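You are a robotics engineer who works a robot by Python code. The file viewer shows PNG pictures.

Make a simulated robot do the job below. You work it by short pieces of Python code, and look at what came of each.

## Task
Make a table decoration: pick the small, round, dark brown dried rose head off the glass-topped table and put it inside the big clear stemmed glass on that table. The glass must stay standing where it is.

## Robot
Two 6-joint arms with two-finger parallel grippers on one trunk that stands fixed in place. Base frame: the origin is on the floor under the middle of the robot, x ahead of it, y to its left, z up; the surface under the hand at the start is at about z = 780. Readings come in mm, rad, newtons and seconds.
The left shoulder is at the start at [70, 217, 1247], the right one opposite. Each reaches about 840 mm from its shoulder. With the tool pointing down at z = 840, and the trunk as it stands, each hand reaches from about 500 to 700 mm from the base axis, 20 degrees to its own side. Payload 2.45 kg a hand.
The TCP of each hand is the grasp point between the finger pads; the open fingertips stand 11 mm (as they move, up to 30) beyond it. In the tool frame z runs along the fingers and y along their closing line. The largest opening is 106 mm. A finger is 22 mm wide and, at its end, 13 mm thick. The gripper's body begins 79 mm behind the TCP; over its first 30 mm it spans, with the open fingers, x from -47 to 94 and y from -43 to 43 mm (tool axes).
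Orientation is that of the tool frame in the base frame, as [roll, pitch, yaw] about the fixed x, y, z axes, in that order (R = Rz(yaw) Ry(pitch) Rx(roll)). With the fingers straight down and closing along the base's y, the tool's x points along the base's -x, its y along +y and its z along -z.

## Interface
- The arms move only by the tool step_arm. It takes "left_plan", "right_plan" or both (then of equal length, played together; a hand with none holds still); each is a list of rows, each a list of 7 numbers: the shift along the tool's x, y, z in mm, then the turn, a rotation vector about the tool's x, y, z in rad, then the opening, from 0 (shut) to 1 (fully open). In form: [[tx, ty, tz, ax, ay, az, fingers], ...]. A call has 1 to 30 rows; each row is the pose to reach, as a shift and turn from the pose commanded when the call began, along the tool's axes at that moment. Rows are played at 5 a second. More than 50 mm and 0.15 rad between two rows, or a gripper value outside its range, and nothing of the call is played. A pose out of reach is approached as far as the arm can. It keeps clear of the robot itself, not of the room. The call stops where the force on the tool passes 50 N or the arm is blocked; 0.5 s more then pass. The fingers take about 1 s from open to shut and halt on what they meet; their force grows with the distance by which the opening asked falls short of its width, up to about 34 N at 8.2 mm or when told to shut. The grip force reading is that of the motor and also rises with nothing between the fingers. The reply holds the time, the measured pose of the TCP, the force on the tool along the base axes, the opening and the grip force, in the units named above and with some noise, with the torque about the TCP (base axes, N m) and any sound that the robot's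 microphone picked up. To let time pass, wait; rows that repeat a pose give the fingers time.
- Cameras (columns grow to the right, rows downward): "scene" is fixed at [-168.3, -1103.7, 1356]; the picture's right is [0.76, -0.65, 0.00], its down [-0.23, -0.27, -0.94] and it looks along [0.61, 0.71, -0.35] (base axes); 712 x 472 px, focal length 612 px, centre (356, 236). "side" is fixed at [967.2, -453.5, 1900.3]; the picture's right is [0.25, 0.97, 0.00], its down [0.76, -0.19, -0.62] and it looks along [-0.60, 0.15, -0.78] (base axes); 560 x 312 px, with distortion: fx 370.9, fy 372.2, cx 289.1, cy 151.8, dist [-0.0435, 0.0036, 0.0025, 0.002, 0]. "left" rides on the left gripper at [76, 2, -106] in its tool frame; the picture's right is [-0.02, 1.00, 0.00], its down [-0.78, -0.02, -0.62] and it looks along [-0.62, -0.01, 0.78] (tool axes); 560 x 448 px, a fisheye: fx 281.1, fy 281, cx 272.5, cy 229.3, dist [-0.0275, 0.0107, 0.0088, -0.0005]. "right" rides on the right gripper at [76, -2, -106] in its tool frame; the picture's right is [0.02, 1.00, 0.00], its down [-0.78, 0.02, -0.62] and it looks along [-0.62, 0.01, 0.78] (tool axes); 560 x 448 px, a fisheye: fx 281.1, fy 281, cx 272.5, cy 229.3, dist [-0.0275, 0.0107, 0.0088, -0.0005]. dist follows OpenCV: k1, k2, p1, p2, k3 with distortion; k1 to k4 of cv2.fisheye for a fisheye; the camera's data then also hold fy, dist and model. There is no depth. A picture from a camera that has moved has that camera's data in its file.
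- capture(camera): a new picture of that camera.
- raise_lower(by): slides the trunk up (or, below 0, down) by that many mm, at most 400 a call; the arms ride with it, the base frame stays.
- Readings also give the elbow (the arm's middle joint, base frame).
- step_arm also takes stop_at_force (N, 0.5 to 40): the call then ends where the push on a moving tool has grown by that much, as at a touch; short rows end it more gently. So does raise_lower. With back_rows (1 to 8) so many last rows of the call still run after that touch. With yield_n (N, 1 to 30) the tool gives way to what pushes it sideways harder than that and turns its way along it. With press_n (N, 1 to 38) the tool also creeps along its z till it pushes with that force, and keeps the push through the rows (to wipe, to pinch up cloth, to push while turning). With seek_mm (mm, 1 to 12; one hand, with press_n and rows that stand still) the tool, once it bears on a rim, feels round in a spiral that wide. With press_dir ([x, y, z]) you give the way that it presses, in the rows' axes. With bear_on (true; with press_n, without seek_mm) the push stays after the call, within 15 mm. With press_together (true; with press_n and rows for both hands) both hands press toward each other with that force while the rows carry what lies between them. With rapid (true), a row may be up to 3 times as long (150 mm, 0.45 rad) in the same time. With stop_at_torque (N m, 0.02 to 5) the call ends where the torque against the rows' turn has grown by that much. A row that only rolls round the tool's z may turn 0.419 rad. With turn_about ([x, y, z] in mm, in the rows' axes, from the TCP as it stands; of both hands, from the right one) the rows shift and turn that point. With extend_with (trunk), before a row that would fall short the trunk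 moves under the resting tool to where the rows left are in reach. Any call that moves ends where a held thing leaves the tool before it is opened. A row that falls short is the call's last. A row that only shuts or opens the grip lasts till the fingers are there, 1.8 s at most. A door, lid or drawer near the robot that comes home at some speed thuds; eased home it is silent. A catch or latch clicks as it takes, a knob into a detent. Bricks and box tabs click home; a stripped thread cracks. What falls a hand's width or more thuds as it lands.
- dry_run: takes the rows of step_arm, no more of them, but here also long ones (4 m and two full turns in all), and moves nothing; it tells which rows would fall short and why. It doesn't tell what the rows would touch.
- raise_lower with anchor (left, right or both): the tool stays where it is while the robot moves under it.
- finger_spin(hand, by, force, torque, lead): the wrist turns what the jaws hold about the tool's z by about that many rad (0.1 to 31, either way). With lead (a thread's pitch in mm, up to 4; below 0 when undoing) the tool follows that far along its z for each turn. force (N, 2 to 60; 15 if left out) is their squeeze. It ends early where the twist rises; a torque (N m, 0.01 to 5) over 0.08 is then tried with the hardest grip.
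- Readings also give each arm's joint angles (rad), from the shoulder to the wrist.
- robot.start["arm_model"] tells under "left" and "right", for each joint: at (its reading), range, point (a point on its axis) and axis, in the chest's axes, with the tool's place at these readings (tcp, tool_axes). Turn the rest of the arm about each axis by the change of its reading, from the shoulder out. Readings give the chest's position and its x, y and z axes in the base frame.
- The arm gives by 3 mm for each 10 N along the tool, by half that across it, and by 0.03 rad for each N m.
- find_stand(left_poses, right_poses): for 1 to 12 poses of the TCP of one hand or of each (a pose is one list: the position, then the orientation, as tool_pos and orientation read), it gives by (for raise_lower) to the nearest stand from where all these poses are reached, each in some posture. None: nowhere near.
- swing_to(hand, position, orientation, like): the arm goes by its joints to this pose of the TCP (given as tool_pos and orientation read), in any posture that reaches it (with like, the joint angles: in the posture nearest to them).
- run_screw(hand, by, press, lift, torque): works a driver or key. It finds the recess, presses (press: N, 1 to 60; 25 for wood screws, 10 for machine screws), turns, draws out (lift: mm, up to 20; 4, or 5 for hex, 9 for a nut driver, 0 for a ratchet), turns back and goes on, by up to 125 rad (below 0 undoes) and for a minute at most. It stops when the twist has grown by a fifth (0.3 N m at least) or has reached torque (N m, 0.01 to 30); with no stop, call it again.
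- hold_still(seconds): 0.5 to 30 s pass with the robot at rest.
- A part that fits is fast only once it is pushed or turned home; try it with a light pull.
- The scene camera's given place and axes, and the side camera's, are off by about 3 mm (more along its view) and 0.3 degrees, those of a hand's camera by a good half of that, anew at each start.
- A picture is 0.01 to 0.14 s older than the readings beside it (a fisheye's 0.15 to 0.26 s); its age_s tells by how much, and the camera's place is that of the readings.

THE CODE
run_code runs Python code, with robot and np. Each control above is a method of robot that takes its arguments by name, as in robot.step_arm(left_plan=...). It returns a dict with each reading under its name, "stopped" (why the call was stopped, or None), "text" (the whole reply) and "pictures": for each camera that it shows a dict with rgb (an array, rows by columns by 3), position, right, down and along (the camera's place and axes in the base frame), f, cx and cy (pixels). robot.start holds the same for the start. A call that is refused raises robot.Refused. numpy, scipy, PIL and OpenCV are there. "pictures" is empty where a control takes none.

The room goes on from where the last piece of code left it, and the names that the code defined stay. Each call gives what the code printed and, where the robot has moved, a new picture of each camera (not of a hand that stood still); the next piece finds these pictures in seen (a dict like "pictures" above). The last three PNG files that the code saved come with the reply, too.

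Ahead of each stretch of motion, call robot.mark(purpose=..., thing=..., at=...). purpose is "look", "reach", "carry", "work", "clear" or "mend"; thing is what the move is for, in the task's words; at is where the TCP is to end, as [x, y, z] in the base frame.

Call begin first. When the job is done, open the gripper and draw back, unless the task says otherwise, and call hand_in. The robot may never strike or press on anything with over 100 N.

Request:
begin()

```text
The code runs in /workdir/runs/start0.
clock: 0.0
left_tool_pos: [401.1, 336.8, 1133.4]
left_orientation: [-3.14, -0.001, 3.141]
left_wrist_force: [0.6, 0.3, -0.5]
left_moment: [0.0, 0.02, -0.01]
left_opening: 105.9
left_grasp_force: 0.1
left_joint angles: [-0.035, 2.335, 0.0, 2.077, 2.255, -1.196, 0.386]
left_elbow: [107.5, 431.8, 1450.6]
right_tool_pos: [329.8, -438.4, 1271.4]
right_orientation: [3.141, -0.003, -3.141]
right_wrist_force: [0.2, 0.1, 0.3]
right_moment: [0.01, -0.02, -0.03]
right_opening: 106.2
right_grasp_force: 0.0
right_joint angles: [0.557, 1.88, 0.0, 1.869, 2.033, -2.014, 0.316]
right_elbow: [48.0, -502.9, 1340.8]
trunk travel left (down, up): [-720.0, 220.0]
chest position: [1.9, 0.1, 1247.2]
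chest axes: [[1.0, -0.0002, -0.0018], [0.0002, 1.0, 0.0004], [0.0018, -0.0004, 1.0]]
at 0 s; pictures: scene, right, left, side
```

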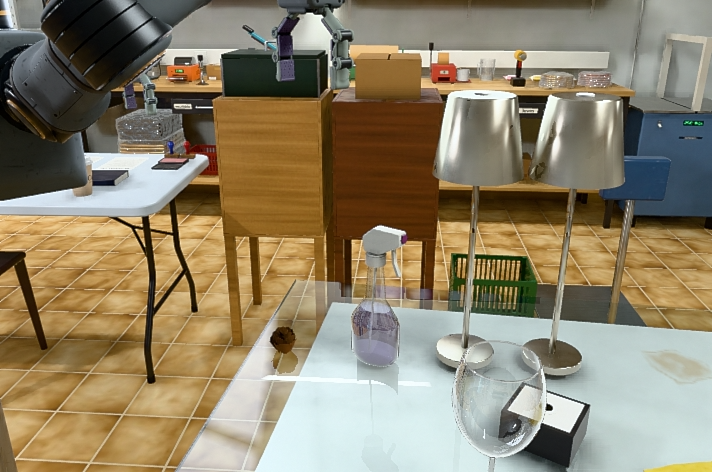

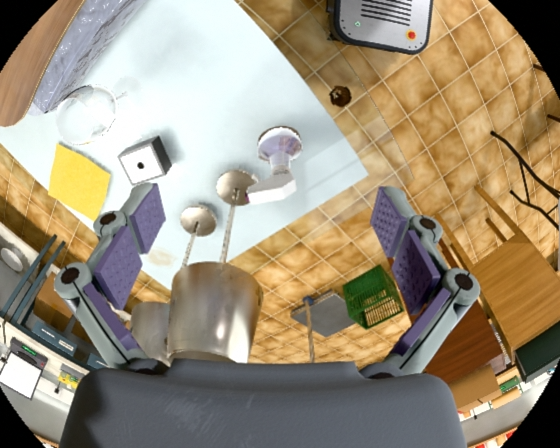

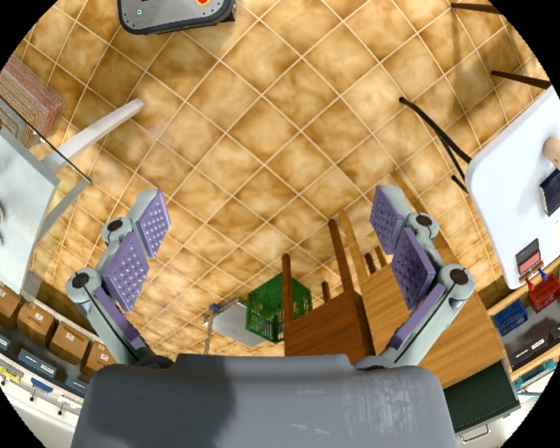

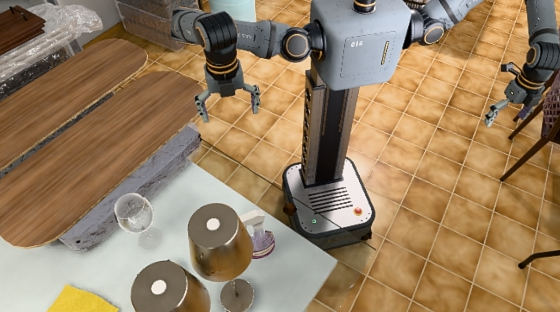

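```python
from PIL import Image
import cv2
P=robot.start['pictures']
for k,v in P.items():
    print(k,{a:b for a,b in v.items() if a!='rgb'})
print(robot.start['arm_model'])
def crop(p,box,s,name):
    im=Image.fromarray(p['rgb']).crop(box); im=im.resize((im.width*s,im.height*s),Image.BICUBIC); im.save(name)
crop(P['scene'],(240,272,640,472),3,'a.png')
crop(P['right'],(20,20,400,260),3,'b.png')
crop(P['side'],(60,140,380,312),4,'c.png')
```

```text
scene {'position': array([ -168.3, -1103.7,  1356. ]), 'right': array([ 0.7565, -0.654 ,  0.    ]), 'down': array([-0.2292, -0.2651, -0.9366]), 'along': array([ 0.6126,  0.7085, -0.3504]), 'f': 612.5, 'cx': 356.0, 'cy': 236.0, 'age_s': 0.029}
right {'position': array([ 253.7, -438.8, 1379.3]), 'right': array([-2.220e-02,  9.998e-01,  2.000e-04]), 'down': array([0.7845, 0.0173, 0.6198]), 'along': array([ 0.6197,  0.0139, -0.7848]), 'f': 281.1, 'cx': 272.5, 'cy': 229.3, 'fy': 281.0, 'dist': array([-0.0275,  0.0107,  0.0088, -0.0005]), 'model': 'fisheye', 'age_s': 0.211}
left {'position': array([ 326.2,  337. , 1238.6]), 'right': array([2.080e-02, 9.998e-01, 8.000e-04]), 'down': array([ 0.7829, -0.0168,  0.6219]), 'along': array([ 0.6217, -0.0123, -0.7831]), 'f': 281.1, 'cx': 272.5, 'cy': 229.3, 'fy': 281.0, 'dist': array([-0.0275,  0.0107,  0.0088, -0.0005]), 'model': 'fisheye', 'age_s': 0.202}
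side {'position': array([ 967.2, -453.5, 1900.3]), 'right': array([0.2461, 0.9693, 0.    ]), 'down': array([ 0.7577, -0.1924, -0.6236]), 'along': array([-0.6044,  0.1534, -0.7818]), 'f': 370.9, 'cx': 289.1, 'cy': 151.8, 'fy': 372.2, 'dist': array([-0.0435,  0.0036,  0.0025,  0.002 ,  0.    ]), 'model': 'radial', 'age_s': 0.031}
{'left': {'at': [-0.03456, 2.33543, 0.0, 2.07712, 2.25462, -1.1952, 0.38554], 'range': [[-1.15192, 2.96706], [-0.40143, 2.56563], [0.0, 0.0], [0.03491, 2.51327], [-2.86234, 2.86234], [-2.00713, 0.95993], [-3.00197, 3.00197]], 'point': [[67.8, 148.2, 0.5], [67.8, 217.2, 0.5], [69.8, 281.6, 62.2], [104.1, 432.0, 205.3], [208.1, 414.6, 185.2], [397.3, 337.8, 105.3], [397.4, 337.8, 50.3]], 'axis': [[0.0, -1.0, 0.0004], [0.9995, 0.0, -0.0329], [0.0, 0.0, 0.0], [-0.0237, 0.6919, -0.7216], [-0.863, 0.3502, 0.3642], [-0.3762, -0.9265, -0.0006], [-0.0028, 0.0005, 1.0]], 'slides': [False, False, False, False, False, False, False], 'tcp': [397.9, 337.7, -111.7], 'tool_axes': [[-1.0, 0.0002, -0.0028], [0.0002, 1.0, -0.0005], [0.0028, -0.0005, -1.0]]}, 'right': {'at': [0.55728, 1.88007, 0.0, 1.86977, 2.03261, -2.01463, 0.31608], 'range': [[-1.15192, 2.96706], [-0.40143, 2.56563], [0.0, 0.0], [0.03491, 2.51327], [-2.86234, 2.86234], [-2.00713, 0.95993], [-3.00197, 3.00197]], 'point': [[67.8, -147.2, 0.6], [67.8, -216.2, 0.6], [53.4, -301.2, 23.7], [44.8, -499.6, 93.2], [136.1, -497.6, 149.6], [324.2, -436.0, 244.0], [324.3, -436.1, 189.0]], 'axis': [[0.0, -1.0, 0.0004], [-0.8477, -0.0002, -0.5304], [0.0, 0.0, 0.0], [-0.5052, 0.3047, 0.8074], [0.8577, 0.2808, 0.4307], [0.3106, -0.9506, 0.0013], [0.0018, -0.0008, -1.0]], 'slides': [False, False, False, False, False, False, False], 'tcp': [324.5, -436.2, 27.0], 'tool_axes': [[-1.0, 0.0002, -0.0018], [0.0002, 1.0,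 -0.0008], [0.0018, -0.0008, -1.0]]}}
at 0 s; pictures: a.png, b.png, c.png
```

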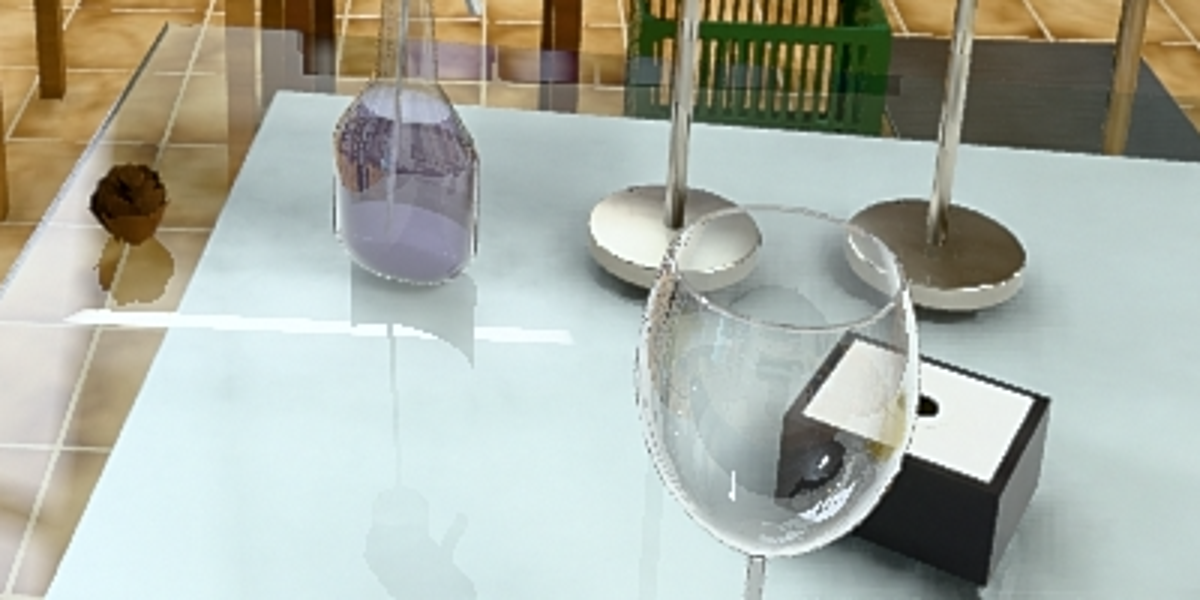

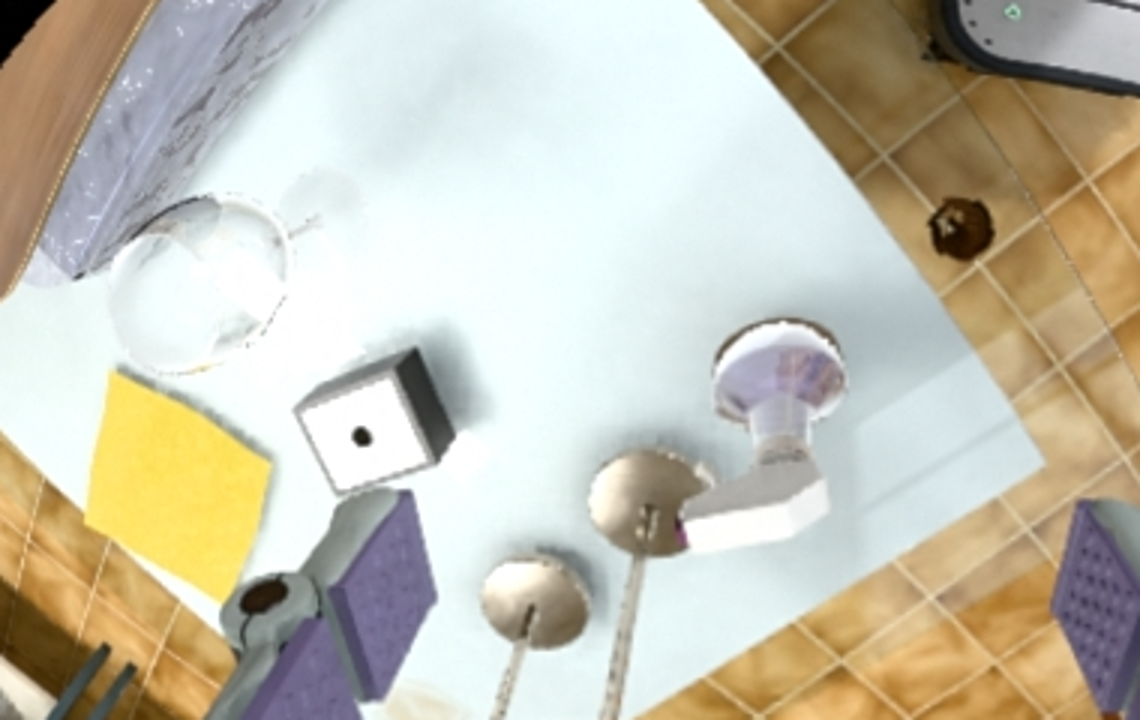

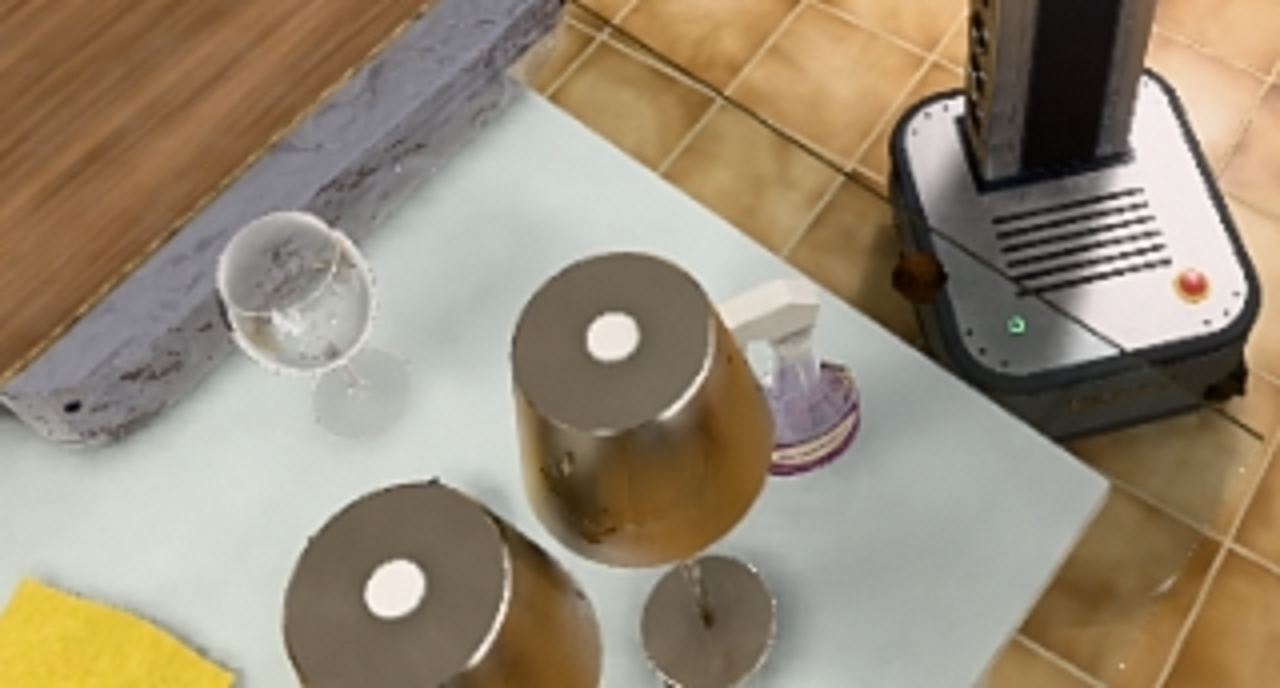

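```python
from scipy.spatial.transform import Rotation as Rot
def K(p): return np.array([[p['f'],0,p['cx']],[0,p.get('fy',p['f']),p['cy']],[0,0,1.]])
def M(p): return np.array([p['right'],p['down'],p['along']]).T
def ray(p,u,v):
    a=np.array([[[u,v]]],float)
    if p.get('model')=='fisheye': n=cv2.fisheye.undistortPoints(a,K(p),np.array(p['dist']))
    else: n=cv2.undistortPoints(a,K(p),np.array(p.get('dist',np.zeros(5))))
    d=M(p)@np.r_[n.ravel(),1]; return np.array(p['position']),d/np.linalg.norm(d)
def proj(p,X):
    X=(np.atleast_2d(X)-p['position'])@M(p); X=X.reshape(-1,1,3).astype(float)
    if p.get('model')=='fisheye': return cv2.fisheye.projectPoints(X,np.zeros(3),np.zeros(3),K(p),np.array(p['dist']))[0].reshape(-1,2)
    return cv2.projectPoints(X,np.zeros(3),np.zeros(3),K(p),np.array(p.get('dist',np.zeros(5))))[0].reshape(-1,2)
def tri(*rs):
    A=sum(np.eye(3)-np.outer(d,d) for o,d in rs); b=sum((np.eye(3)-np.outer(d,d))@o for o,d in rs)
    X=np.linalg.solve(A,b); return X.round(1),[round(np.linalg.norm(np.cross(X-o,d)),1) for o,d in rs]
def onz(r,z): o,d=r; return (o+d*(z-o[2])/d[2]).round(1)
sc=lambda u,v: ray(P['scene'],240+(u+.5)/3-.5,272+(v+.5)/3-.5)
rt=lambda u,v: ray(P['right'],20+(u+.5)/3-.5,20+(v+.5)/3-.5)
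sd=lambda u,v: ray(P['side'],60+(u+.5)/4-.5,140+(v+.5)/4-.5)
print('rose',tri(sc(130,202),rt(961,228),sd(918,278)))
print('table corner',tri(sc(277,91),rt(1045,465),sd(1109,484)))
print('box hole',tri(sc(925,406),rt(362,437)))
print('rim',tri(sc(786,266),sd(279,265)), tri(sc(786,266),sd(279,265),rt(170,302)))
print('foot',tri(rt(322,215),sd(362,393)))
print('nozzle',tri(ray(P['scene'],405,239),rt(680,532)))
print('bottle back',tri(ray(P['scene'],366,236),rt(826,490),sd(812,290)))
print('lamp1 top',tri(ray(P['scene'],481,94),sd(612,336)))
print('lamp2 top',tri(ray(P['scene'],585,95),sd(395,588)))
print('lamp1 base',tri(sc(677,225),sd(708,622),rt(648,510)))
print('rose contact', onz(sc(134,243),780))
crop(P['scene'],(255,315,315,385),12,'a.png')
crop(P['right'],(315,70,365,120),14,'b.png')
crop(P['side'],(100,180,180,260),10,'c.png')
```

```text
rose (array([ 356.9, -298.2,  803.8]), [np.float64(0.8), np.float64(1.2), np.float64(1.1)])
table corner (array([ 554.7, -192. ,  770.9]), [np.float64(1.8), np.float64(0.8), np.float64(2.1)])
box hole (array([ 504.7, -736.2,  832.4]), [np.float64(0.4), np.float64(0.4)])
rim (array([ 339.5, -763.8,  988. ]), [np.float64(0.1), np.float64(0.1)]) (array([ 339.8, -763.3,  987.6]), [np.float64(0.4), np.float64(0.7), np.float64(0.8)])
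foot (array([ 336.5, -766.4,  778.9]), [np.float64(0.5), np.float64(0.5)])
nozzle (array([ 479.2, -473.4, 1014.5]), [np.float64(0.6), np.float64(0.6)])
bottle back (array([ 460.5, -400.1, 1003.1]), [np.float64(1.0), np.float64(0.5), np.float64(0.6)])
lamp1 top (array([ 590.4, -515.6, 1232.6]), [np.float64(0.6), np.float64(0.6)])
lamp2 top (array([ 693. , -626.9, 1233.6]), [np.float64(0.1), np.float64(0.1)])
lamp1 base (array([ 593.4, -518.3,  796.6]), [np.float64(1.1), np.float64(0.8), np.float64(1.6)])
rose contact [ 355.  -303.6  780. ]
at 0 s; pictures: a.png, b.png, c.png
```

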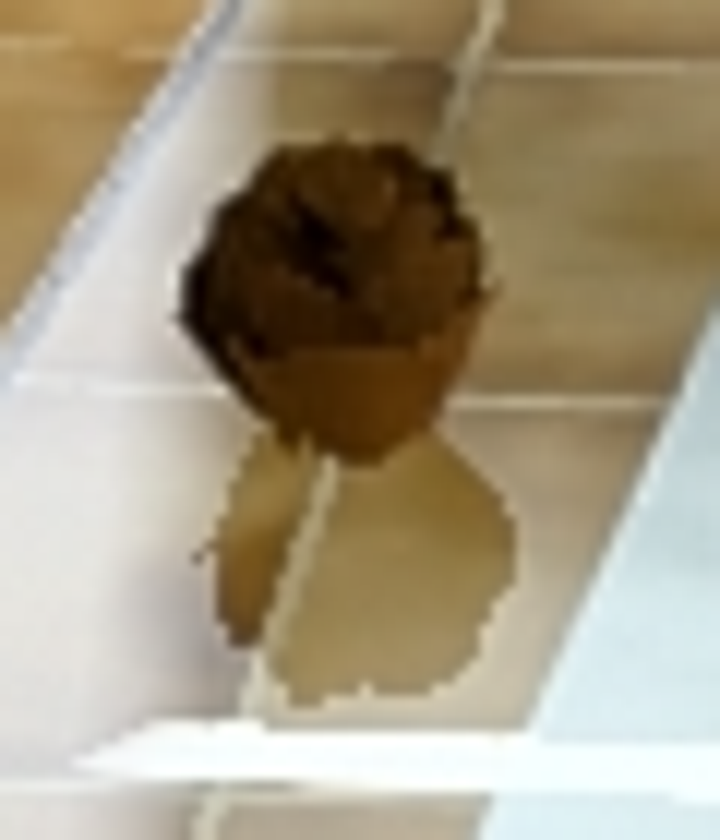

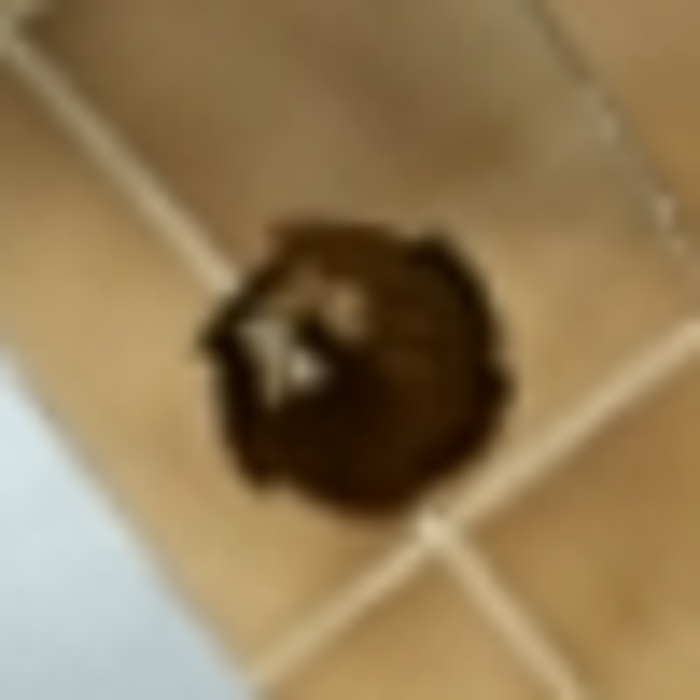

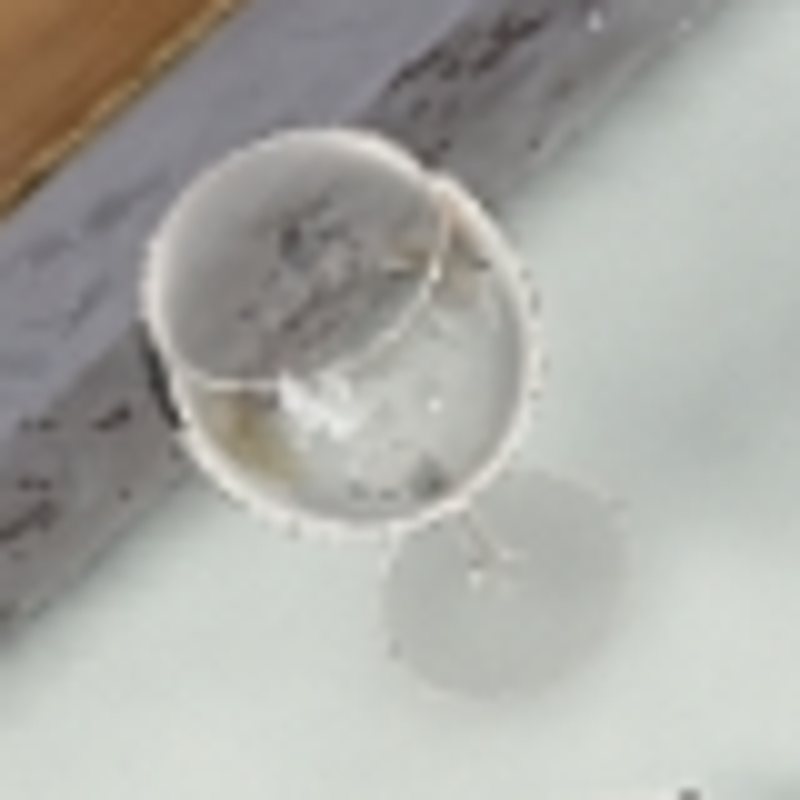

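```python
from scipy.optimize import least_squares
crop(P['scene'],(255,0,375,100),8,'a.png')
def overlay(p,box,s,curves,name):
    im=np.array(Image.fromarray(p['rgb']).crop(box).resize(((box[2]-box[0])*s,(box[3]-box[1])*s),Image.BICUBIC))
    for c in curves:
        for u,v in proj(p,c):
            cv2.circle(im,(int(round((u-box[0]+.5)*s-.5)),int(round((v-box[1]+.5)*s-.5))),2,(255,0,0),-1)
    Image.fromarray(im).save(name)
def circ(c,r,n=36):
    t=np.linspace(0,2*np.pi,n,endpoint=False); return np.array(c)+r*np.c_[np.cos(t),np.sin(t),0*t]
overlay(P['scene'],(440,330,560,472),7,[circ([339.7,-763.6,988],42)],'b.png')
overlay(P['right'],(45,70,150,155),8,[circ([339.7,-763.6,988],42)],'c.png')
print('bowl bottom', tri(sc(757,556),(np.array([339.,-764.5,0]),np.array([0,0,1.]))))
def Rof(o): return Rot.from_euler('xyz',o)
def rows(p0,R0,ps,Rs,gs):
    return [list(map(float,np.r_[R0.inv().apply(np.array(p)-p0),(R0.inv()*R).as_rotvec(),g])) for p,R,g in zip(ps,Rs,gs)]
def down(yaw): return Rot.from_euler('z',yaw,degrees=True)*Rof([np.pi,0,np.pi])
p0=np.array(robot.start['right_tool_pos']);R0=Rof(robot.start['right_orientation'])
for yaw in (0,30,50):
    ps=[[340,-330,1080],[357,-298,900],[357,-298,803],[340,-310,1000],[310,-450,1060],[340,-764,1060],[340,-764,970]]
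    print(yaw,robot.dry_run(right_plan=rows(p0,R0,ps,[down(yaw)]*7,[.7]*7))['text'])
```

```text
bowl bottom (array([ 338.8, -764.2,  856. ]), [np.float64(0.3), np.float64(0.3)])
0 right hand would fall short: row 1, 2, 3, 4, 5, 6, 7 (row 1: joint 5 at its end (1 is at the shoulder); short by 209.0 mm and 0.0 rad; another posture of the arm reaches the last pose; with extend_with the robot looks for a place from which the rows are in reach)
30 right hand would fall short: row 1, 2, 3, 4, 5, 6, 7 (row 1: joint 5 at its end (1 is at the shoulder); short by 209.0 mm and 0.489 rad; another posture of the arm reaches the last pose; with extend_with the robot looks for a place from which the rows are in reach)
50 right hand would fall short: row 1, 2, 3, 4, 5, 6, 7 (row 1: joint 5 at its end (1 is at the shoulder); short by 208.0 mm and 0.838 rad; another posture of the arm reaches the last pose; with extend_with the robot looks for a place from which the rows are in reach)
at 0 s; pictures: scene, side, a.png, b.png, c.png
```

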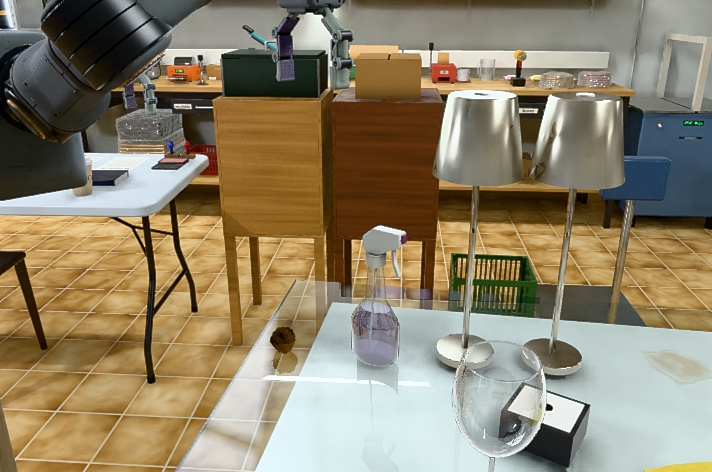

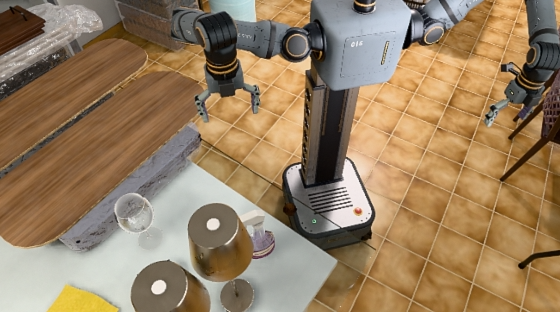

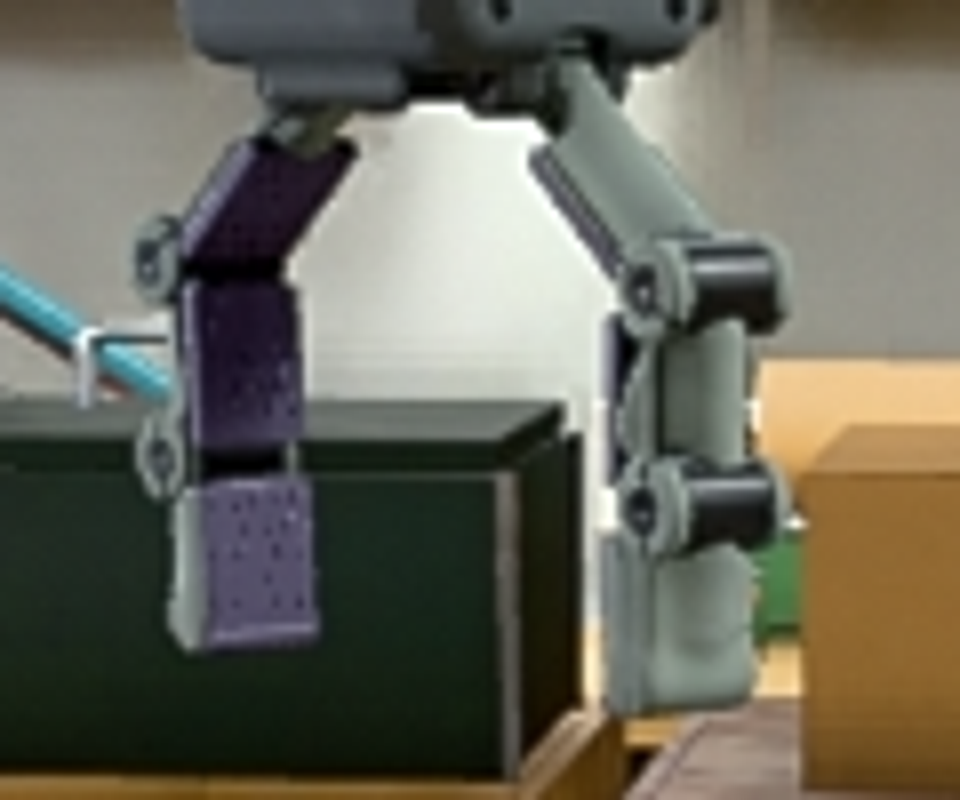

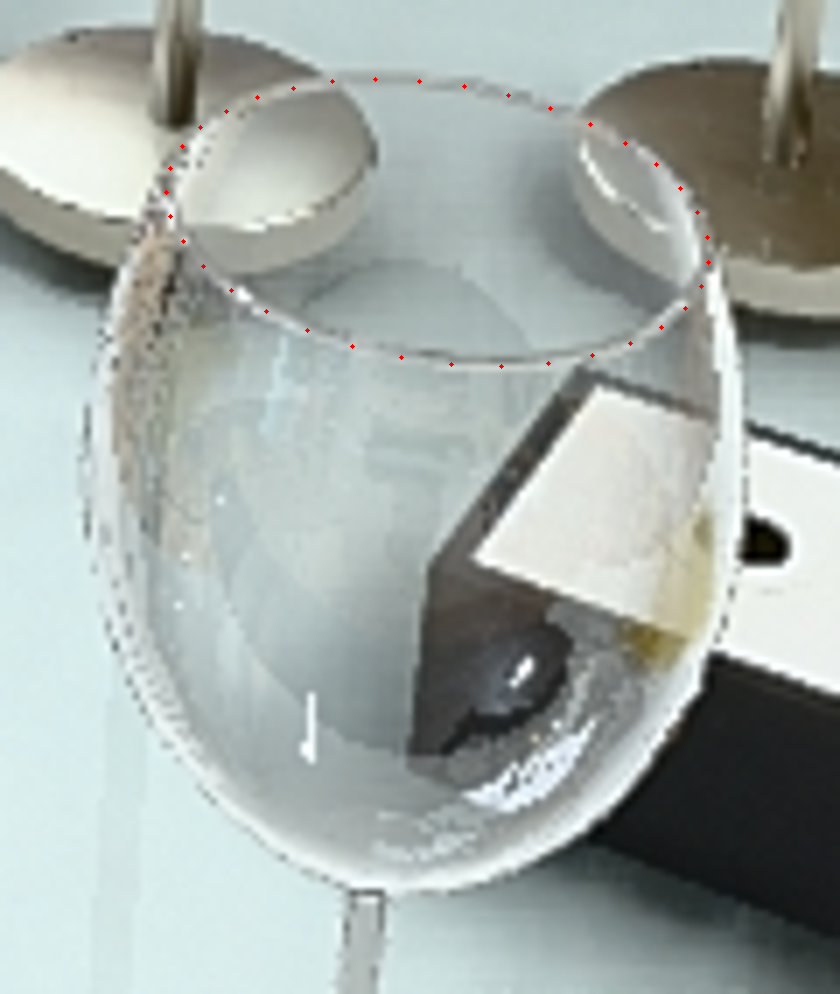

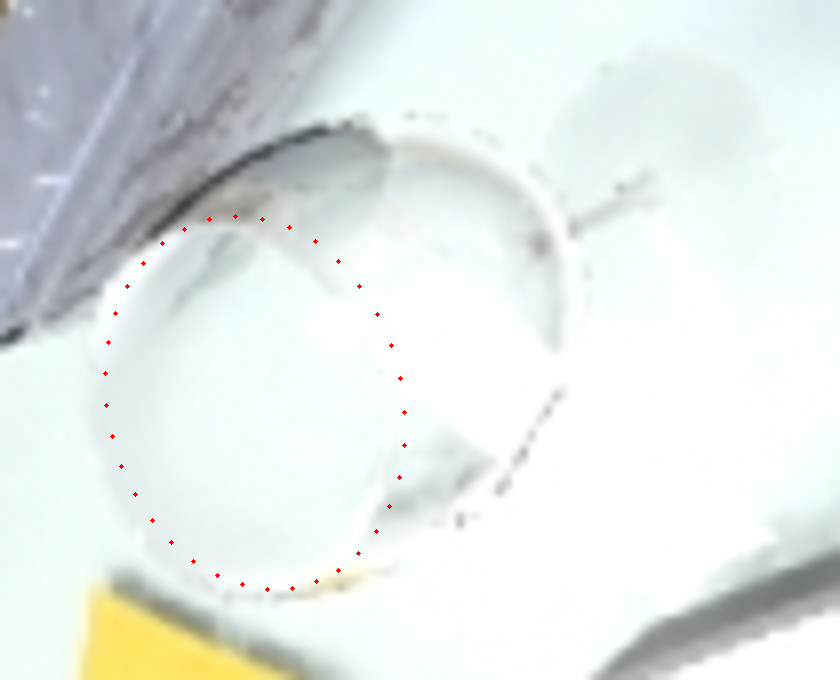

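```python
AM=robot.start['arm_model']['right']
at=np.array(AM['at']);rng=np.array(AM['range']);pts=np.array(AM['point']);axs=np.array(AM['axis'])
print([k for k in robot.start])
cp=np.array(robot.start['chest position']);cR=np.array(robot.start['chest axes']).T
def fk(q,dz=0,full=False):
    R=np.eye(3);t=np.zeros(3);J=[]
    for i in range(7):
        J.append(R@pts[i]+t)
        if i==2: continue
        Ri=Rot.from_rotvec(axs[i]/np.linalg.norm(axs[i])*(q[i]-at[i])).as_matrix()
        t=t+R@(pts[i]-Ri@pts[i]);R=R@Ri
    p=cR@(R@np.array(AM['tcp'])+t)+cp+[0,0,dz];RR=Rot.from_matrix(cR@R@np.array(AM['tool_axes']).T)
    if full: return p,RR,(np.array(J)@cR.T+cp+[0,0,dz])
    return p,RR
idx=[0,1,3,4,5,6]
def ik(p,R,q0,dz=0):
    def f(x):
        q=np.zeros(7);q[idx]=x;pp,RR=fk(q,dz);return np.r_[(pp-p)/300,(RR*R.inv()).as_rotvec()]
    s=least_squares(f,np.array(q0)[idx],method='lm');q=np.zeros(7);q[idx]=s.x
    return q,np.linalg.norm(s.fun)
def allik(p,R,dz=0):
    out=[];g=np.random.default_rng(0)
    for _ in range(30):
        q,e=ik(np.array(p,float),R,g.uniform(rng[:,0],rng[:,1]),dz);q=(q+np.pi)%(2*np.pi)-np.pi
        if e<1e-4 and not any(np.abs(q-o).max()<.02 for o in out): out.append(q)
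    return out
def marg(q): return np.minimum(q-rng[:,0],rng[:,1]-q)[idx].min()
np.set_printoptions(suppress=True,precision=2,linewidth=150)
print(fk(at)[0])
for nm,p in (('rose',[357,-298,803]),('above',[340,-330,1050]),('glass',[340,-764,980]),('abglass',[340,-764,1060])):
    for q in allik(p,down(45)):
        if marg(q)>-.6: print(nm,q,round(marg(q),2),fk(q,full=True)[2][3])
o=list(down(45).as_euler('xyz'))
print(robot.find_stand(right_poses=[[357,-298,803]+o,[357,-298,900]+o,[340,-764,1060]+o,[340,-764,970]+o])['text'])
```

```text
['stopped', 'text', 'clock', 'left_tool_pos', 'left_orientation', 'left_wrist_force', 'left_moment', 'left_opening', 'left_grasp_force', 'left_joint angles', 'left_elbow', 'right_tool_pos', 'right_orientation', 'right_wrist_force', 'right_moment', 'right_opening', 'right_grasp_force', 'right_joint angles', 'right_elbow', 'trunk travel left (down, up)', 'chest position', 'chest axes', 'pictures', 'arm_model']
[ 326.36 -436.18 1273.44]
rose [-1.12  2.66  0.    2.04 -1.85  0.21 -2.5 ] -0.1 [ 320.18 -352.7  1337.01]
rose [-0.22  0.48  0.    2.04  0.47 -1.77 -0.57] 0.24 [  40.05 -352.5   983.13]
rose [-1.12  2.67  0.    2.04  1.29 -0.21  0.64] -0.1 [ 320.25 -352.54 1337.05]
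glass [ 0.71  1.2   0.    0.55  0.79 -1.67 -1.71] 0.33 [ 163.07 -493.11 1184.61]
glass [-1.08  1.94  0.    0.55 -0.48  1.25  1.36] -0.29 [ 179.47 -493.12 1272.59]
glass [ 1.58  1.11  0.   -0.16 -0.01 -1.41 -1.9 ] -0.2 [ 201.03 -483.01 1278.12]
glass [ 1.58  1.11  0.   -0.17  3.13  1.41  1.24] -0.45 [ 200.98 -483.03 1278.18]
glass [-1.08  1.95  0.    0.55  2.66 -1.25 -1.78] 0.07 [ 179.6  -493.07 1272.54]
abglass [ 1.9   1.12  0.   -0.19  2.84  1.53  1.27] -0.57 [ 182.62 -483.95 1317.8 ]
abglass [-1.69  2.02  0.   -0.19 -3.04 -1.71 -1.89] -0.53 [ 195.14 -483.91 1203.47]
abglass [-0.75  1.93  0.    0.57  2.37 -1.42 -1.71] 0.41 [ 162.24 -494.75 1304.22]
abglass [-0.75  1.93  0.    0.57 -0.77  1.42  1.43] -0.46 [ 162.1  -494.8  1304.21]
abglass [ 1.9   1.12  0.   -0.19 -0.3  -1.53 -1.87] -0.22 [ 182.71 -483.93 1317.76]
abglass [ 0.96  1.21  0.    0.57  0.59 -1.85 -1.75] 0.16 [ 172.16 -494.79 1212.2 ]
by: None
at 0 s; pictures: scene, side
```

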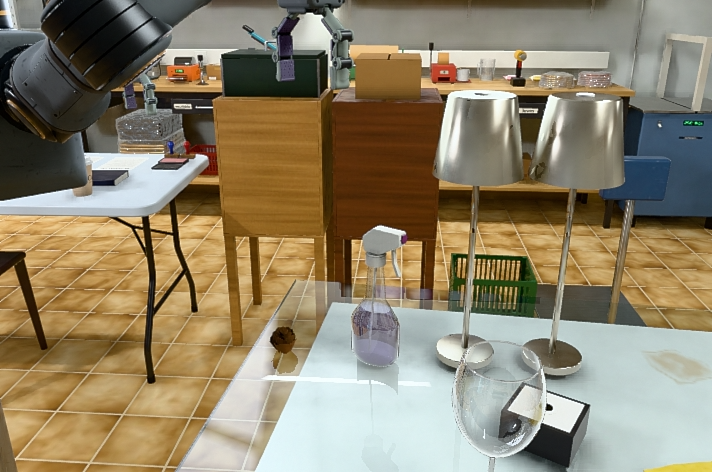

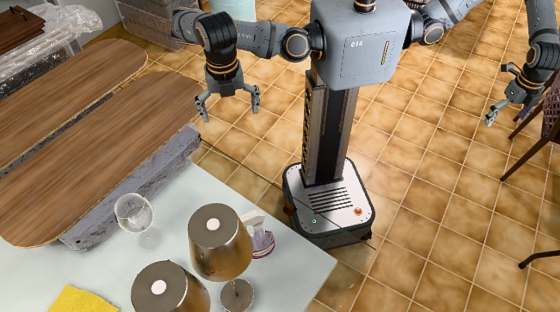

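```python
from scipy.spatial.transform import Slerp
def follow(q,wps,dz=0,n=12,show=True):
    p,R=fk(q,dz);worst=9
    for (p1,R1) in wps:
        sl=Slerp([0,1],Rot.concatenate([R,R1]));m=9;em=0
        for s in np.linspace(0,1,n+1)[1:]:
            q,e=ik(p+(np.array(p1)-p)*s,sl(s),q,dz);m=min(m,marg(q));em=max(em,e)
        p,R=np.array(p1,float),R1;worst=min(worst,m)
        if show: print(p,q,'marg %.2f err %.3f'%(m,em),'elbow',fk(q,dz,True)[2][3].round())
    return q,worst
for dz in (0,100,200):
    print('dz',dz)
    follow(at,[([335,-420,1200],down(10)),([340,-400,1100],down(20)),([345,-350,1000],down(30)),([357,-298,900],down(45)),([357,-298,803],down(45)),([357,-298,860],down(45)),([310,-420,900],down(45)),([300,-600,1000],down(45)),([340,-764,1040],down(45)),([340,-764,970],down(45))],dz)
for p in ([357,-298,803],[357,-298,850],[357,-298,900],[340,-764,1040],[340,-764,970]):
    print(p,robot.find_stand(right_poses=[p+o])['text'])
```

```text
dz 0
[ 335. -420. 1200.] [ 0.56  1.57  0.    1.98  1.82 -2.11  0.3 ] marg -0.23 err 0.066 elbow [  95. -514. 1263.]
[ 340. -400. 1100.] [ 0.24  1.57  0.    2.09  1.7  -1.85  0.19] marg -0.08 err 0.135 elbow [  98. -514. 1255.]
[ 345. -350. 1000.] [-0.11  1.57  0.    2.25  1.51 -1.53  0.16] marg 0.18 err 0.134 elbow [  99. -514. 1244.]
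[ 357. -298.  900.] [-0.13  0.73  0.    2.23  0.78 -1.93 -0.33] marg 0.08 err 0.062 elbow [  70. -414. 1024.]
[ 357. -298.  803.] [-0.22  0.48  0.    2.04  0.47 -1.77 -0.57] marg 0.09 err 0.000 elbow [  40. -352.  983.]
[ 357. -298.  860.] [-0.18  0.61  0.    2.16  0.64 -1.88 -0.44] marg 0.13 err 0.000 elbow [  55. -388. 1003.]
[ 310. -420.  900.] [-0.47  1.57  0.    2.03  1.36 -1.25 -0.28] marg 0.19 err 0.173 elbow [  96. -514. 1234.]
[ 300. -600. 1000.] [-0.13  1.57  0.    1.26  1.62 -1.61 -1.1 ] marg 0.39 err 0.298 elbow [  99. -514. 1244.]
[ 340. -764. 1040.] [-0.8   1.92  0.    0.58  2.41 -1.38 -1.71] marg 0.35 err 0.257 elbow [ 164. -496. 1298.]
[ 340. -764.  970.] [-1.15  1.96  0.    0.53  2.73 -1.24 -1.8 ] marg 0.01 err 0.000 elbow [ 183. -492. 1267.]
dz 100
[ 335. -420. 1200.] [ 0.24  1.57  0.    2.03  1.69 -1.88  0.3 ] marg -0.21 err 0.169 elbow [  98. -514. 1355.]
[ 340. -400. 1100.] [-0.11  1.57  0.    2.1   1.52 -1.56  0.18] marg 0.15 err 0.173 elbow [  99. -514. 1344.]
[ 345. -350. 1000.] [-0.44  1.57  0.    2.2   1.3  -1.22  0.15] marg 0.31 err 0.142 elbow [  96. -514. 1335.]
[ 357. -298.  900.] [-0.22  0.47  0.    2.03  0.47 -1.76 -0.58] marg 0.24 err 0.000 elbow [  40. -351. 1082.]
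[ 357. -298.  803.] [-0.22  0.31  0.    1.75  0.3  -1.52 -0.73] marg 0.26 err 0.000 elbow [  36. -306. 1064.]
[ 357. -298.  860.] [-0.23  0.39  0.    1.93  0.38 -1.67 -0.65] marg 0.34 err 0.000 elbow [  35. -330. 1073.]
[ 310. -420.  900.] [-0.76  1.57  0.    1.96  1.22 -0.89 -0.27] marg 0.36 err 0.018 elbow [  91. -514. 1327.]
[ 300. -600. 1000.] [-0.48  1.57  0.    1.3   1.72 -1.22 -1.09] marg 0.41 err 0.204 elbow [  96. -514. 1334.]
[ 340. -764. 1040.] [ 0.72  1.15  0.    0.45  0.75 -1.58 -1.75] marg 0.41 err 0.185 elbow [ 173. -487. 1275.]
[ 340. -764.  970.] [ 0.83  1.06  0.    0.19  0.64 -1.37 -1.84] marg 0.16 err 0.024 elbow [ 198. -475. 1271.]
dz 200
[ 335. -420. 1200.] [-0.11  1.57  0.    2.04  1.53 -1.58  0.29] marg -0.23 err 0.194 elbow [  99. -514. 1444.]
[ 340. -400. 1100.] [-0.44  1.57  0.    2.06  1.36 -1.23  0.18] marg 0.45 err 0.179 elbow [  96. -514. 1435.]
[ 345. -350. 1000.] [-0.32  0.79  0.    2.01  0.74 -1.57 -0.22] marg 0.42 err 0.069 elbow [  32. -428. 1240.]
[ 357. -298.  900.] [-0.22  0.3   0.    1.74  0.3  -1.51 -0.74] marg 0.41 err 0.000 elbow [  37. -305. 1164.]
[ 357. -298.  803.] [-0.12  0.21  0.    1.35  0.22 -1.23 -0.83] marg 0.52 err 0.000 elbow [  63. -277. 1155.]
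[ 357. -298.  860.] [-0.19  0.26  0.    1.59  0.26 -1.4  -0.78] marg 0.61 err 0.000 elbow [  44. -292. 1160.]
[ 310. -420.  900.] [-0.41  0.78  0.    1.69  0.75 -1.24 -0.7 ] marg 0.61 err 0.000 elbow [  12. -426. 1242.]
[ 300. -600. 1000.] [-0.78  1.57  0.    1.38  1.76 -0.83 -1.06] marg 0.32 err 0.044 elbow [  91. -514. 1427.]
[ 340. -764. 1040.] [-2.    2.11  0.    0.19  3.54 -1.15 -1.93] marg -0.86 err 0.047 elbow [ 196. -472. 1358.]
[ 340. -764.  970.] [-2.18  2.17  0.    0.19  3.71 -1.02 -1.95] marg -1.02 err 0.115 elbow [ 191. -462. 1328.]
[357, -298, 803] by: 0.0
[357, -298, 850] by: 0.0
[357, -298, 900] by: 0.0
[340, -764, 1040] by: None
[340, -764, 970] by: None
at 0 s; pictures: scene, side
```

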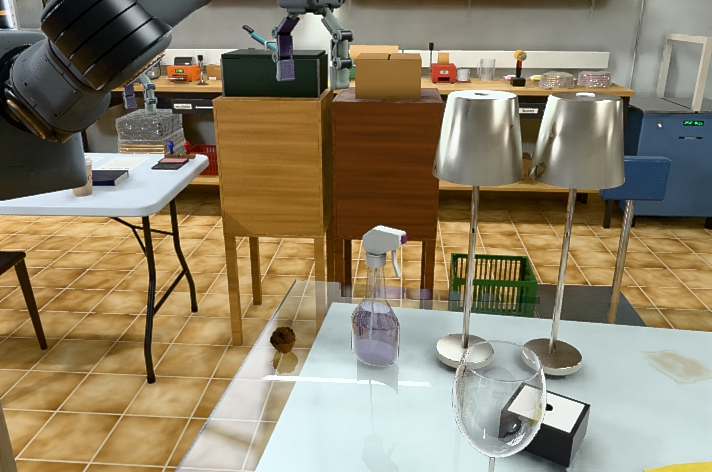

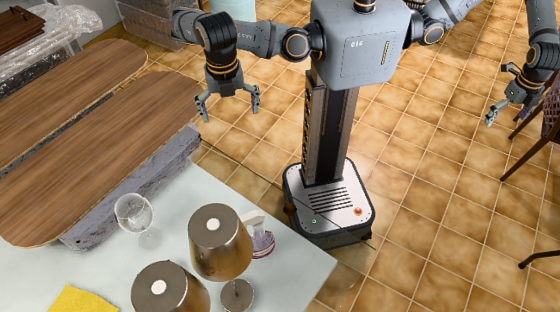

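```python
def ori(yaw,tilt=0): return down(yaw)*Rot.from_euler('y',tilt,degrees=True)
print(ori(60,12).as_matrix())
for dz in (-130,-160):
    print('dz',dz)
    follow(at,[([350,-380,1060],down(20)),([357,-320,980],down(42)),([357,-298,900],down(53)),([357,-298,820],down(53)),([357,-298,900],down(53)),([365,-330,1010],down(53)),([375,-420,1075],ori(55,2)),([372,-520,1090],ori(58,5)),([360,-640,1080],ori(62,10)),([345,-752,1045],ori(65,15)),([341,-760,1003],ori(65,15))],dz)
print('board', tri(ray(P['side'],72,241),rt(75,275)))
```

```text
[[-0.49 -0.87 -0.1 ]
 [-0.85  0.5  -0.18]
 [ 0.21  0.   -0.98]]
dz -130
[ 350. -380. 1060.] [ 0.52  1.57  0.    2.09  1.85 -2.02  0.23] marg -0.14 err 0.006 elbow [  95. -514. 1132.]
[ 357. -320.  980.] [ 0.13  1.96  0.    2.27  1.95 -1.42 -0.09] marg 0.01 err 0.006 elbow [  85. -491. 1234.]
[ 357. -298.  900.] [-0.18  2.12  0.    2.33  1.86 -1.06 -0.19] marg 0.18 err 0.000 elbow [ 126. -469. 1266.]
[ 357. -298.  820.] [-0.5   2.26  0.    2.29  1.72 -0.75 -0.08] marg 0.18 err 0.000 elbow [ 187. -445. 1270.]
[ 357. -298.  900.] [-0.18  2.12  0.    2.33  1.86 -1.06 -0.19] marg 0.18 err 0.000 elbow [ 126. -469. 1266.]
[ 365. -330. 1010.] [ 0.14  2.1   0.    2.2   2.09 -1.39 -0.38] marg 0.18 err 0.000 elbow [  78. -472. 1271.]
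[ 375. -420. 1075.] [ 0.25  2.01  0.    1.91  2.04 -1.7  -0.65] marg 0.31 err 0.000 elbow [  67. -486. 1247.]
[ 372. -520. 1090.] [ 0.29  1.88  0.    1.65  1.83 -1.89 -0.96] marg 0.12 err 0.000 elbow [  72. -500. 1213.]
[ 360. -640. 1080.] [ 0.17  1.87  0.    1.31  1.64 -1.85 -1.38] marg 0.08 err 0.000 elbow [  84. -500. 1210.]
[ 345. -752. 1045.] [-0.23  1.97  0.    0.88  1.77 -1.58 -1.77] marg 0.17 err 0.000 elbow [ 125. -491. 1222.]
[ 341. -760. 1003.] [-0.22  1.88  0.    0.92  1.69 -1.53 -1.75] marg 0.43 err 0.000 elbow [ 118. -500. 1199.]
dz -160
[ 350. -380. 1060.] [ 0.38  1.98  0.    2.04  2.1  -1.74  0.08] marg 0.01 err 0.000 elbow [  53. -489. 1209.]
[ 357. -320.  980.] [ 0.16  2.11  0.    2.24  2.1  -1.38 -0.16] marg 0.28 err 0.000 elbow [  74. -471. 1244.]
[ 357. -298.  900.] [-0.08  2.15  0.    2.33  1.95 -1.12 -0.23] marg 0.18 err 0.000 elbow [ 112. -466. 1246.]
[ 357. -298.  820.] [-0.37  2.19  0.    2.32  1.76 -0.89 -0.13] marg 0.18 err 0.000 elbow [ 160. -459. 1237.]
[ 357. -298.  900.] [-0.08  2.15  0.    2.33  1.95 -1.12 -0.23] marg 0.18 err 0.000 elbow [ 112. -466. 1246.]
[ 365. -330. 1010.] [ 0.17  2.23  0.    2.16  2.22 -1.37 -0.46] marg 0.19 err 0.000 elbow [  68. -451. 1272.]
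[ 375. -420. 1075.] [ 0.22  2.15  0.    1.85  2.16 -1.66 -0.73] marg 0.34 err 0.000 elbow [  62. -465. 1254.]
[ 372. -520. 1090.] [ 0.22  2.04  0.    1.59  1.97 -1.83 -1.02] marg 0.18 err 0.000 elbow [  69. -482. 1225.]
[ 360. -640. 1080.] [ 0.09  2.    0.    1.24  1.77 -1.82 -1.43] marg 0.15 err 0.000 elbow [  88. -487. 1213.]
[ 345. -752. 1045.] [-0.28  2.04  0.    0.8   1.85 -1.61 -1.82] marg 0.20 err 0.000 elbow [ 135. -482. 1208.]
[ 341. -760. 1003.] [-0.25  1.95  0.    0.86  1.76 -1.56 -1.79] marg 0.40 err 0.000 elbow [ 125. -493. 1186.]
board (array([ 329.9, -982.8,  844.9]), [np.float64(4.9), np.float64(4.9)])
at 0 s; pictures: none, as the robot has not moved
```

```python
W=[([345,-400,1090],down(10)),([355,-360,1050],down(22)),([357,-320,980],down(42)),([357,-298,900],down(53)),([357,-298,820],down(53)),([357,-298,900],down(53)),([365,-330,1010],down(53)),([372,-420,1075],ori(55,2)),([368,-520,1085],ori(58,5)),([360,-640,1075],ori(62,9)),([345,-752,1045],ori(65,12)),([341,-760,1003],ori(65,12))]
r=robot.dry_run(right_plan=rows(p0,R0,[np.array(w[0])+[0,0,160] for w in W],[w[1] for w in W],[.7]*len(W)));print(r['text'])
```

```text
every row is in reach
at 0 s; pictures: scene, side
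```

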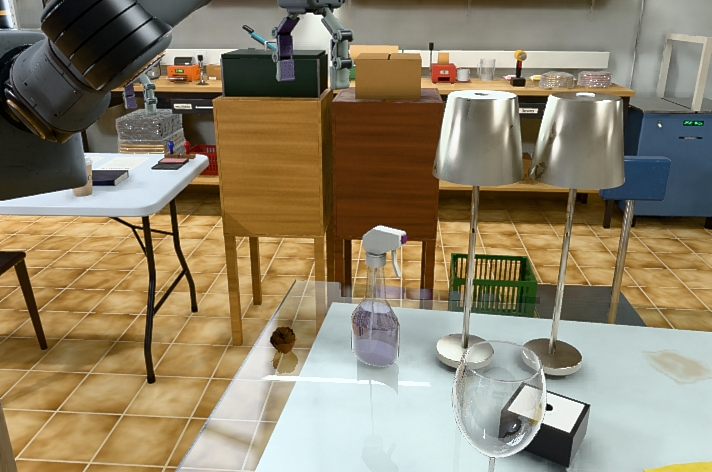

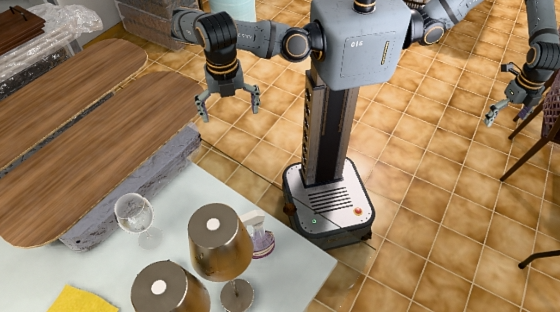

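```python
from scipy.interpolate import PchipInterpolator
def plan(p0,R0,g0,W,n):
    ps=np.array([p0]+[w[0] for w in W],float);rv=np.array([np.zeros(3)]+[(R0.inv()*w[1]).as_rotvec() for w in W]);gs=np.array([g0]+[w[2] for w in W])
    d=np.maximum(np.linalg.norm(np.diff(ps,axis=0),axis=1),300*np.linalg.norm(np.diff(rv,axis=0),axis=1));s=np.r_[0,np.cumsum(d)];s/=s[-1]
    f=PchipInterpolator(s,np.c_[R0.inv().apply(ps-p0),rv,gs]);t=np.linspace(0,1,n+1)[1:];u=3*t**2-2*t**3
    A=f(u);A[:,6]=A[:,6].clip(0,1);D=np.diff(np.r_[np.zeros((1,7)),A],axis=0)
    print('max step',np.linalg.norm(D[:,:3],axis=1).max().round(1),np.linalg.norm(D[:,3:6],axis=1).max().round(3))
    return A.tolist()
def st(r): return np.array(r['right_tool_pos']),Rof(r['right_orientation'])
robot.mark(purpose='reach',thing='dried rose head',at=[357,-298,820])
r=robot.raise_lower(by=-160);print(r['text'])
p,R=st(r)
pl=plan(p,R,1,[([345,-400,1090],down(10),.95),([355,-360,1050],down(22),.87),([357,-320,980],down(42),.75),([357,-298,885],down(53),.68)],15)
d=robot.dry_run(right_plan=pl);print(d['text'])
if r['stopped'] is None and 'every row' in d['text']:
    r=robot.step_arm(right_plan=pl);print(r['text'])
```

```text
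clock: 2.4
left_tool_pos: [402.1, 336.8, 974.9]
left_orientation: [-3.14, -0.002, 3.141]
left_wrist_force: [0.2, -1.0, 0.5]
left_moment: [-0.03, 0.02, 0.01]
left_opening: 105.9
left_grasp_force: 0.0
left_joint angles: [-0.033, 2.335, 0.0, 2.077, 2.257, -1.197, 0.384]
left_elbow: [106.4, 429.3, 1293.0]
right_tool_pos: [328.3, -438.1, 1112.6]
right_orientation: [3.141, -0.004, -3.141]
right_wrist_force: [-0.3, -0.6, 0.0]
right_moment: [0.0, -0.02, 0.03]
right_opening: 106.2
right_grasp_force: 0.0
right_joint angles: [0.553, 1.888, 0.0, 1.866, 2.037, -2.012, 0.311]
right_elbow: [47.5, -498.4, 1181.9]
trunk travel left (down, up): [-560.0, 380.0]
chest position: [2.3, -0.1, 1087.0]
chest axes: [[1.0, 0.0, -0.0016], [0.0, 1.0, 0.0003], [0.0016, -0.0003, 1.0]]
max step 26.8 0.114
every row is in reach
clock: 6.7
left_tool_pos: [401.8, 337.8, 973.7]
left_orientation: [-3.14, -0.002, 3.141]
left_wrist_force: [-0.4, -0.1, 1.0]
left_moment: [0.02, -0.03, -0.01]
left_opening: 105.9
left_grasp_force: 0.1
left_joint angles: [-0.035, 2.334, 0.0, 2.077, 2.253, -1.197, 0.386]
left_elbow: [106.0, 431.5, 1291.6]
right_tool_pos: [357.1, -297.7, 885.5]
right_orientation: [3.139, 0.003, -2.215]
right_wrist_force: [-0.2, 0.0, 0.6]
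right_moment: [0.01, 0.0, 0.01]
right_opening: 73.6
right_grasp_force: 0.0
right_joint angles: [-0.105, 2.077, 0.0, 2.346, 1.873, -1.141, -0.188]
right_elbow: [111.5, -476.4, 1226.6]
right joints allow a turn about the tool's z of: [3.142, -2.793]
trunk travel left (down, up): [-560.0, 380.0]
chest position: [2.7, 0.2, 1087.1]
chest axes: [[1.0, 0.0, -0.002], [0.0, 1.0, 0.0001], [0.002, -0.0001, 1.0]]
at 7 s; pictures: scene, right, left, side
```

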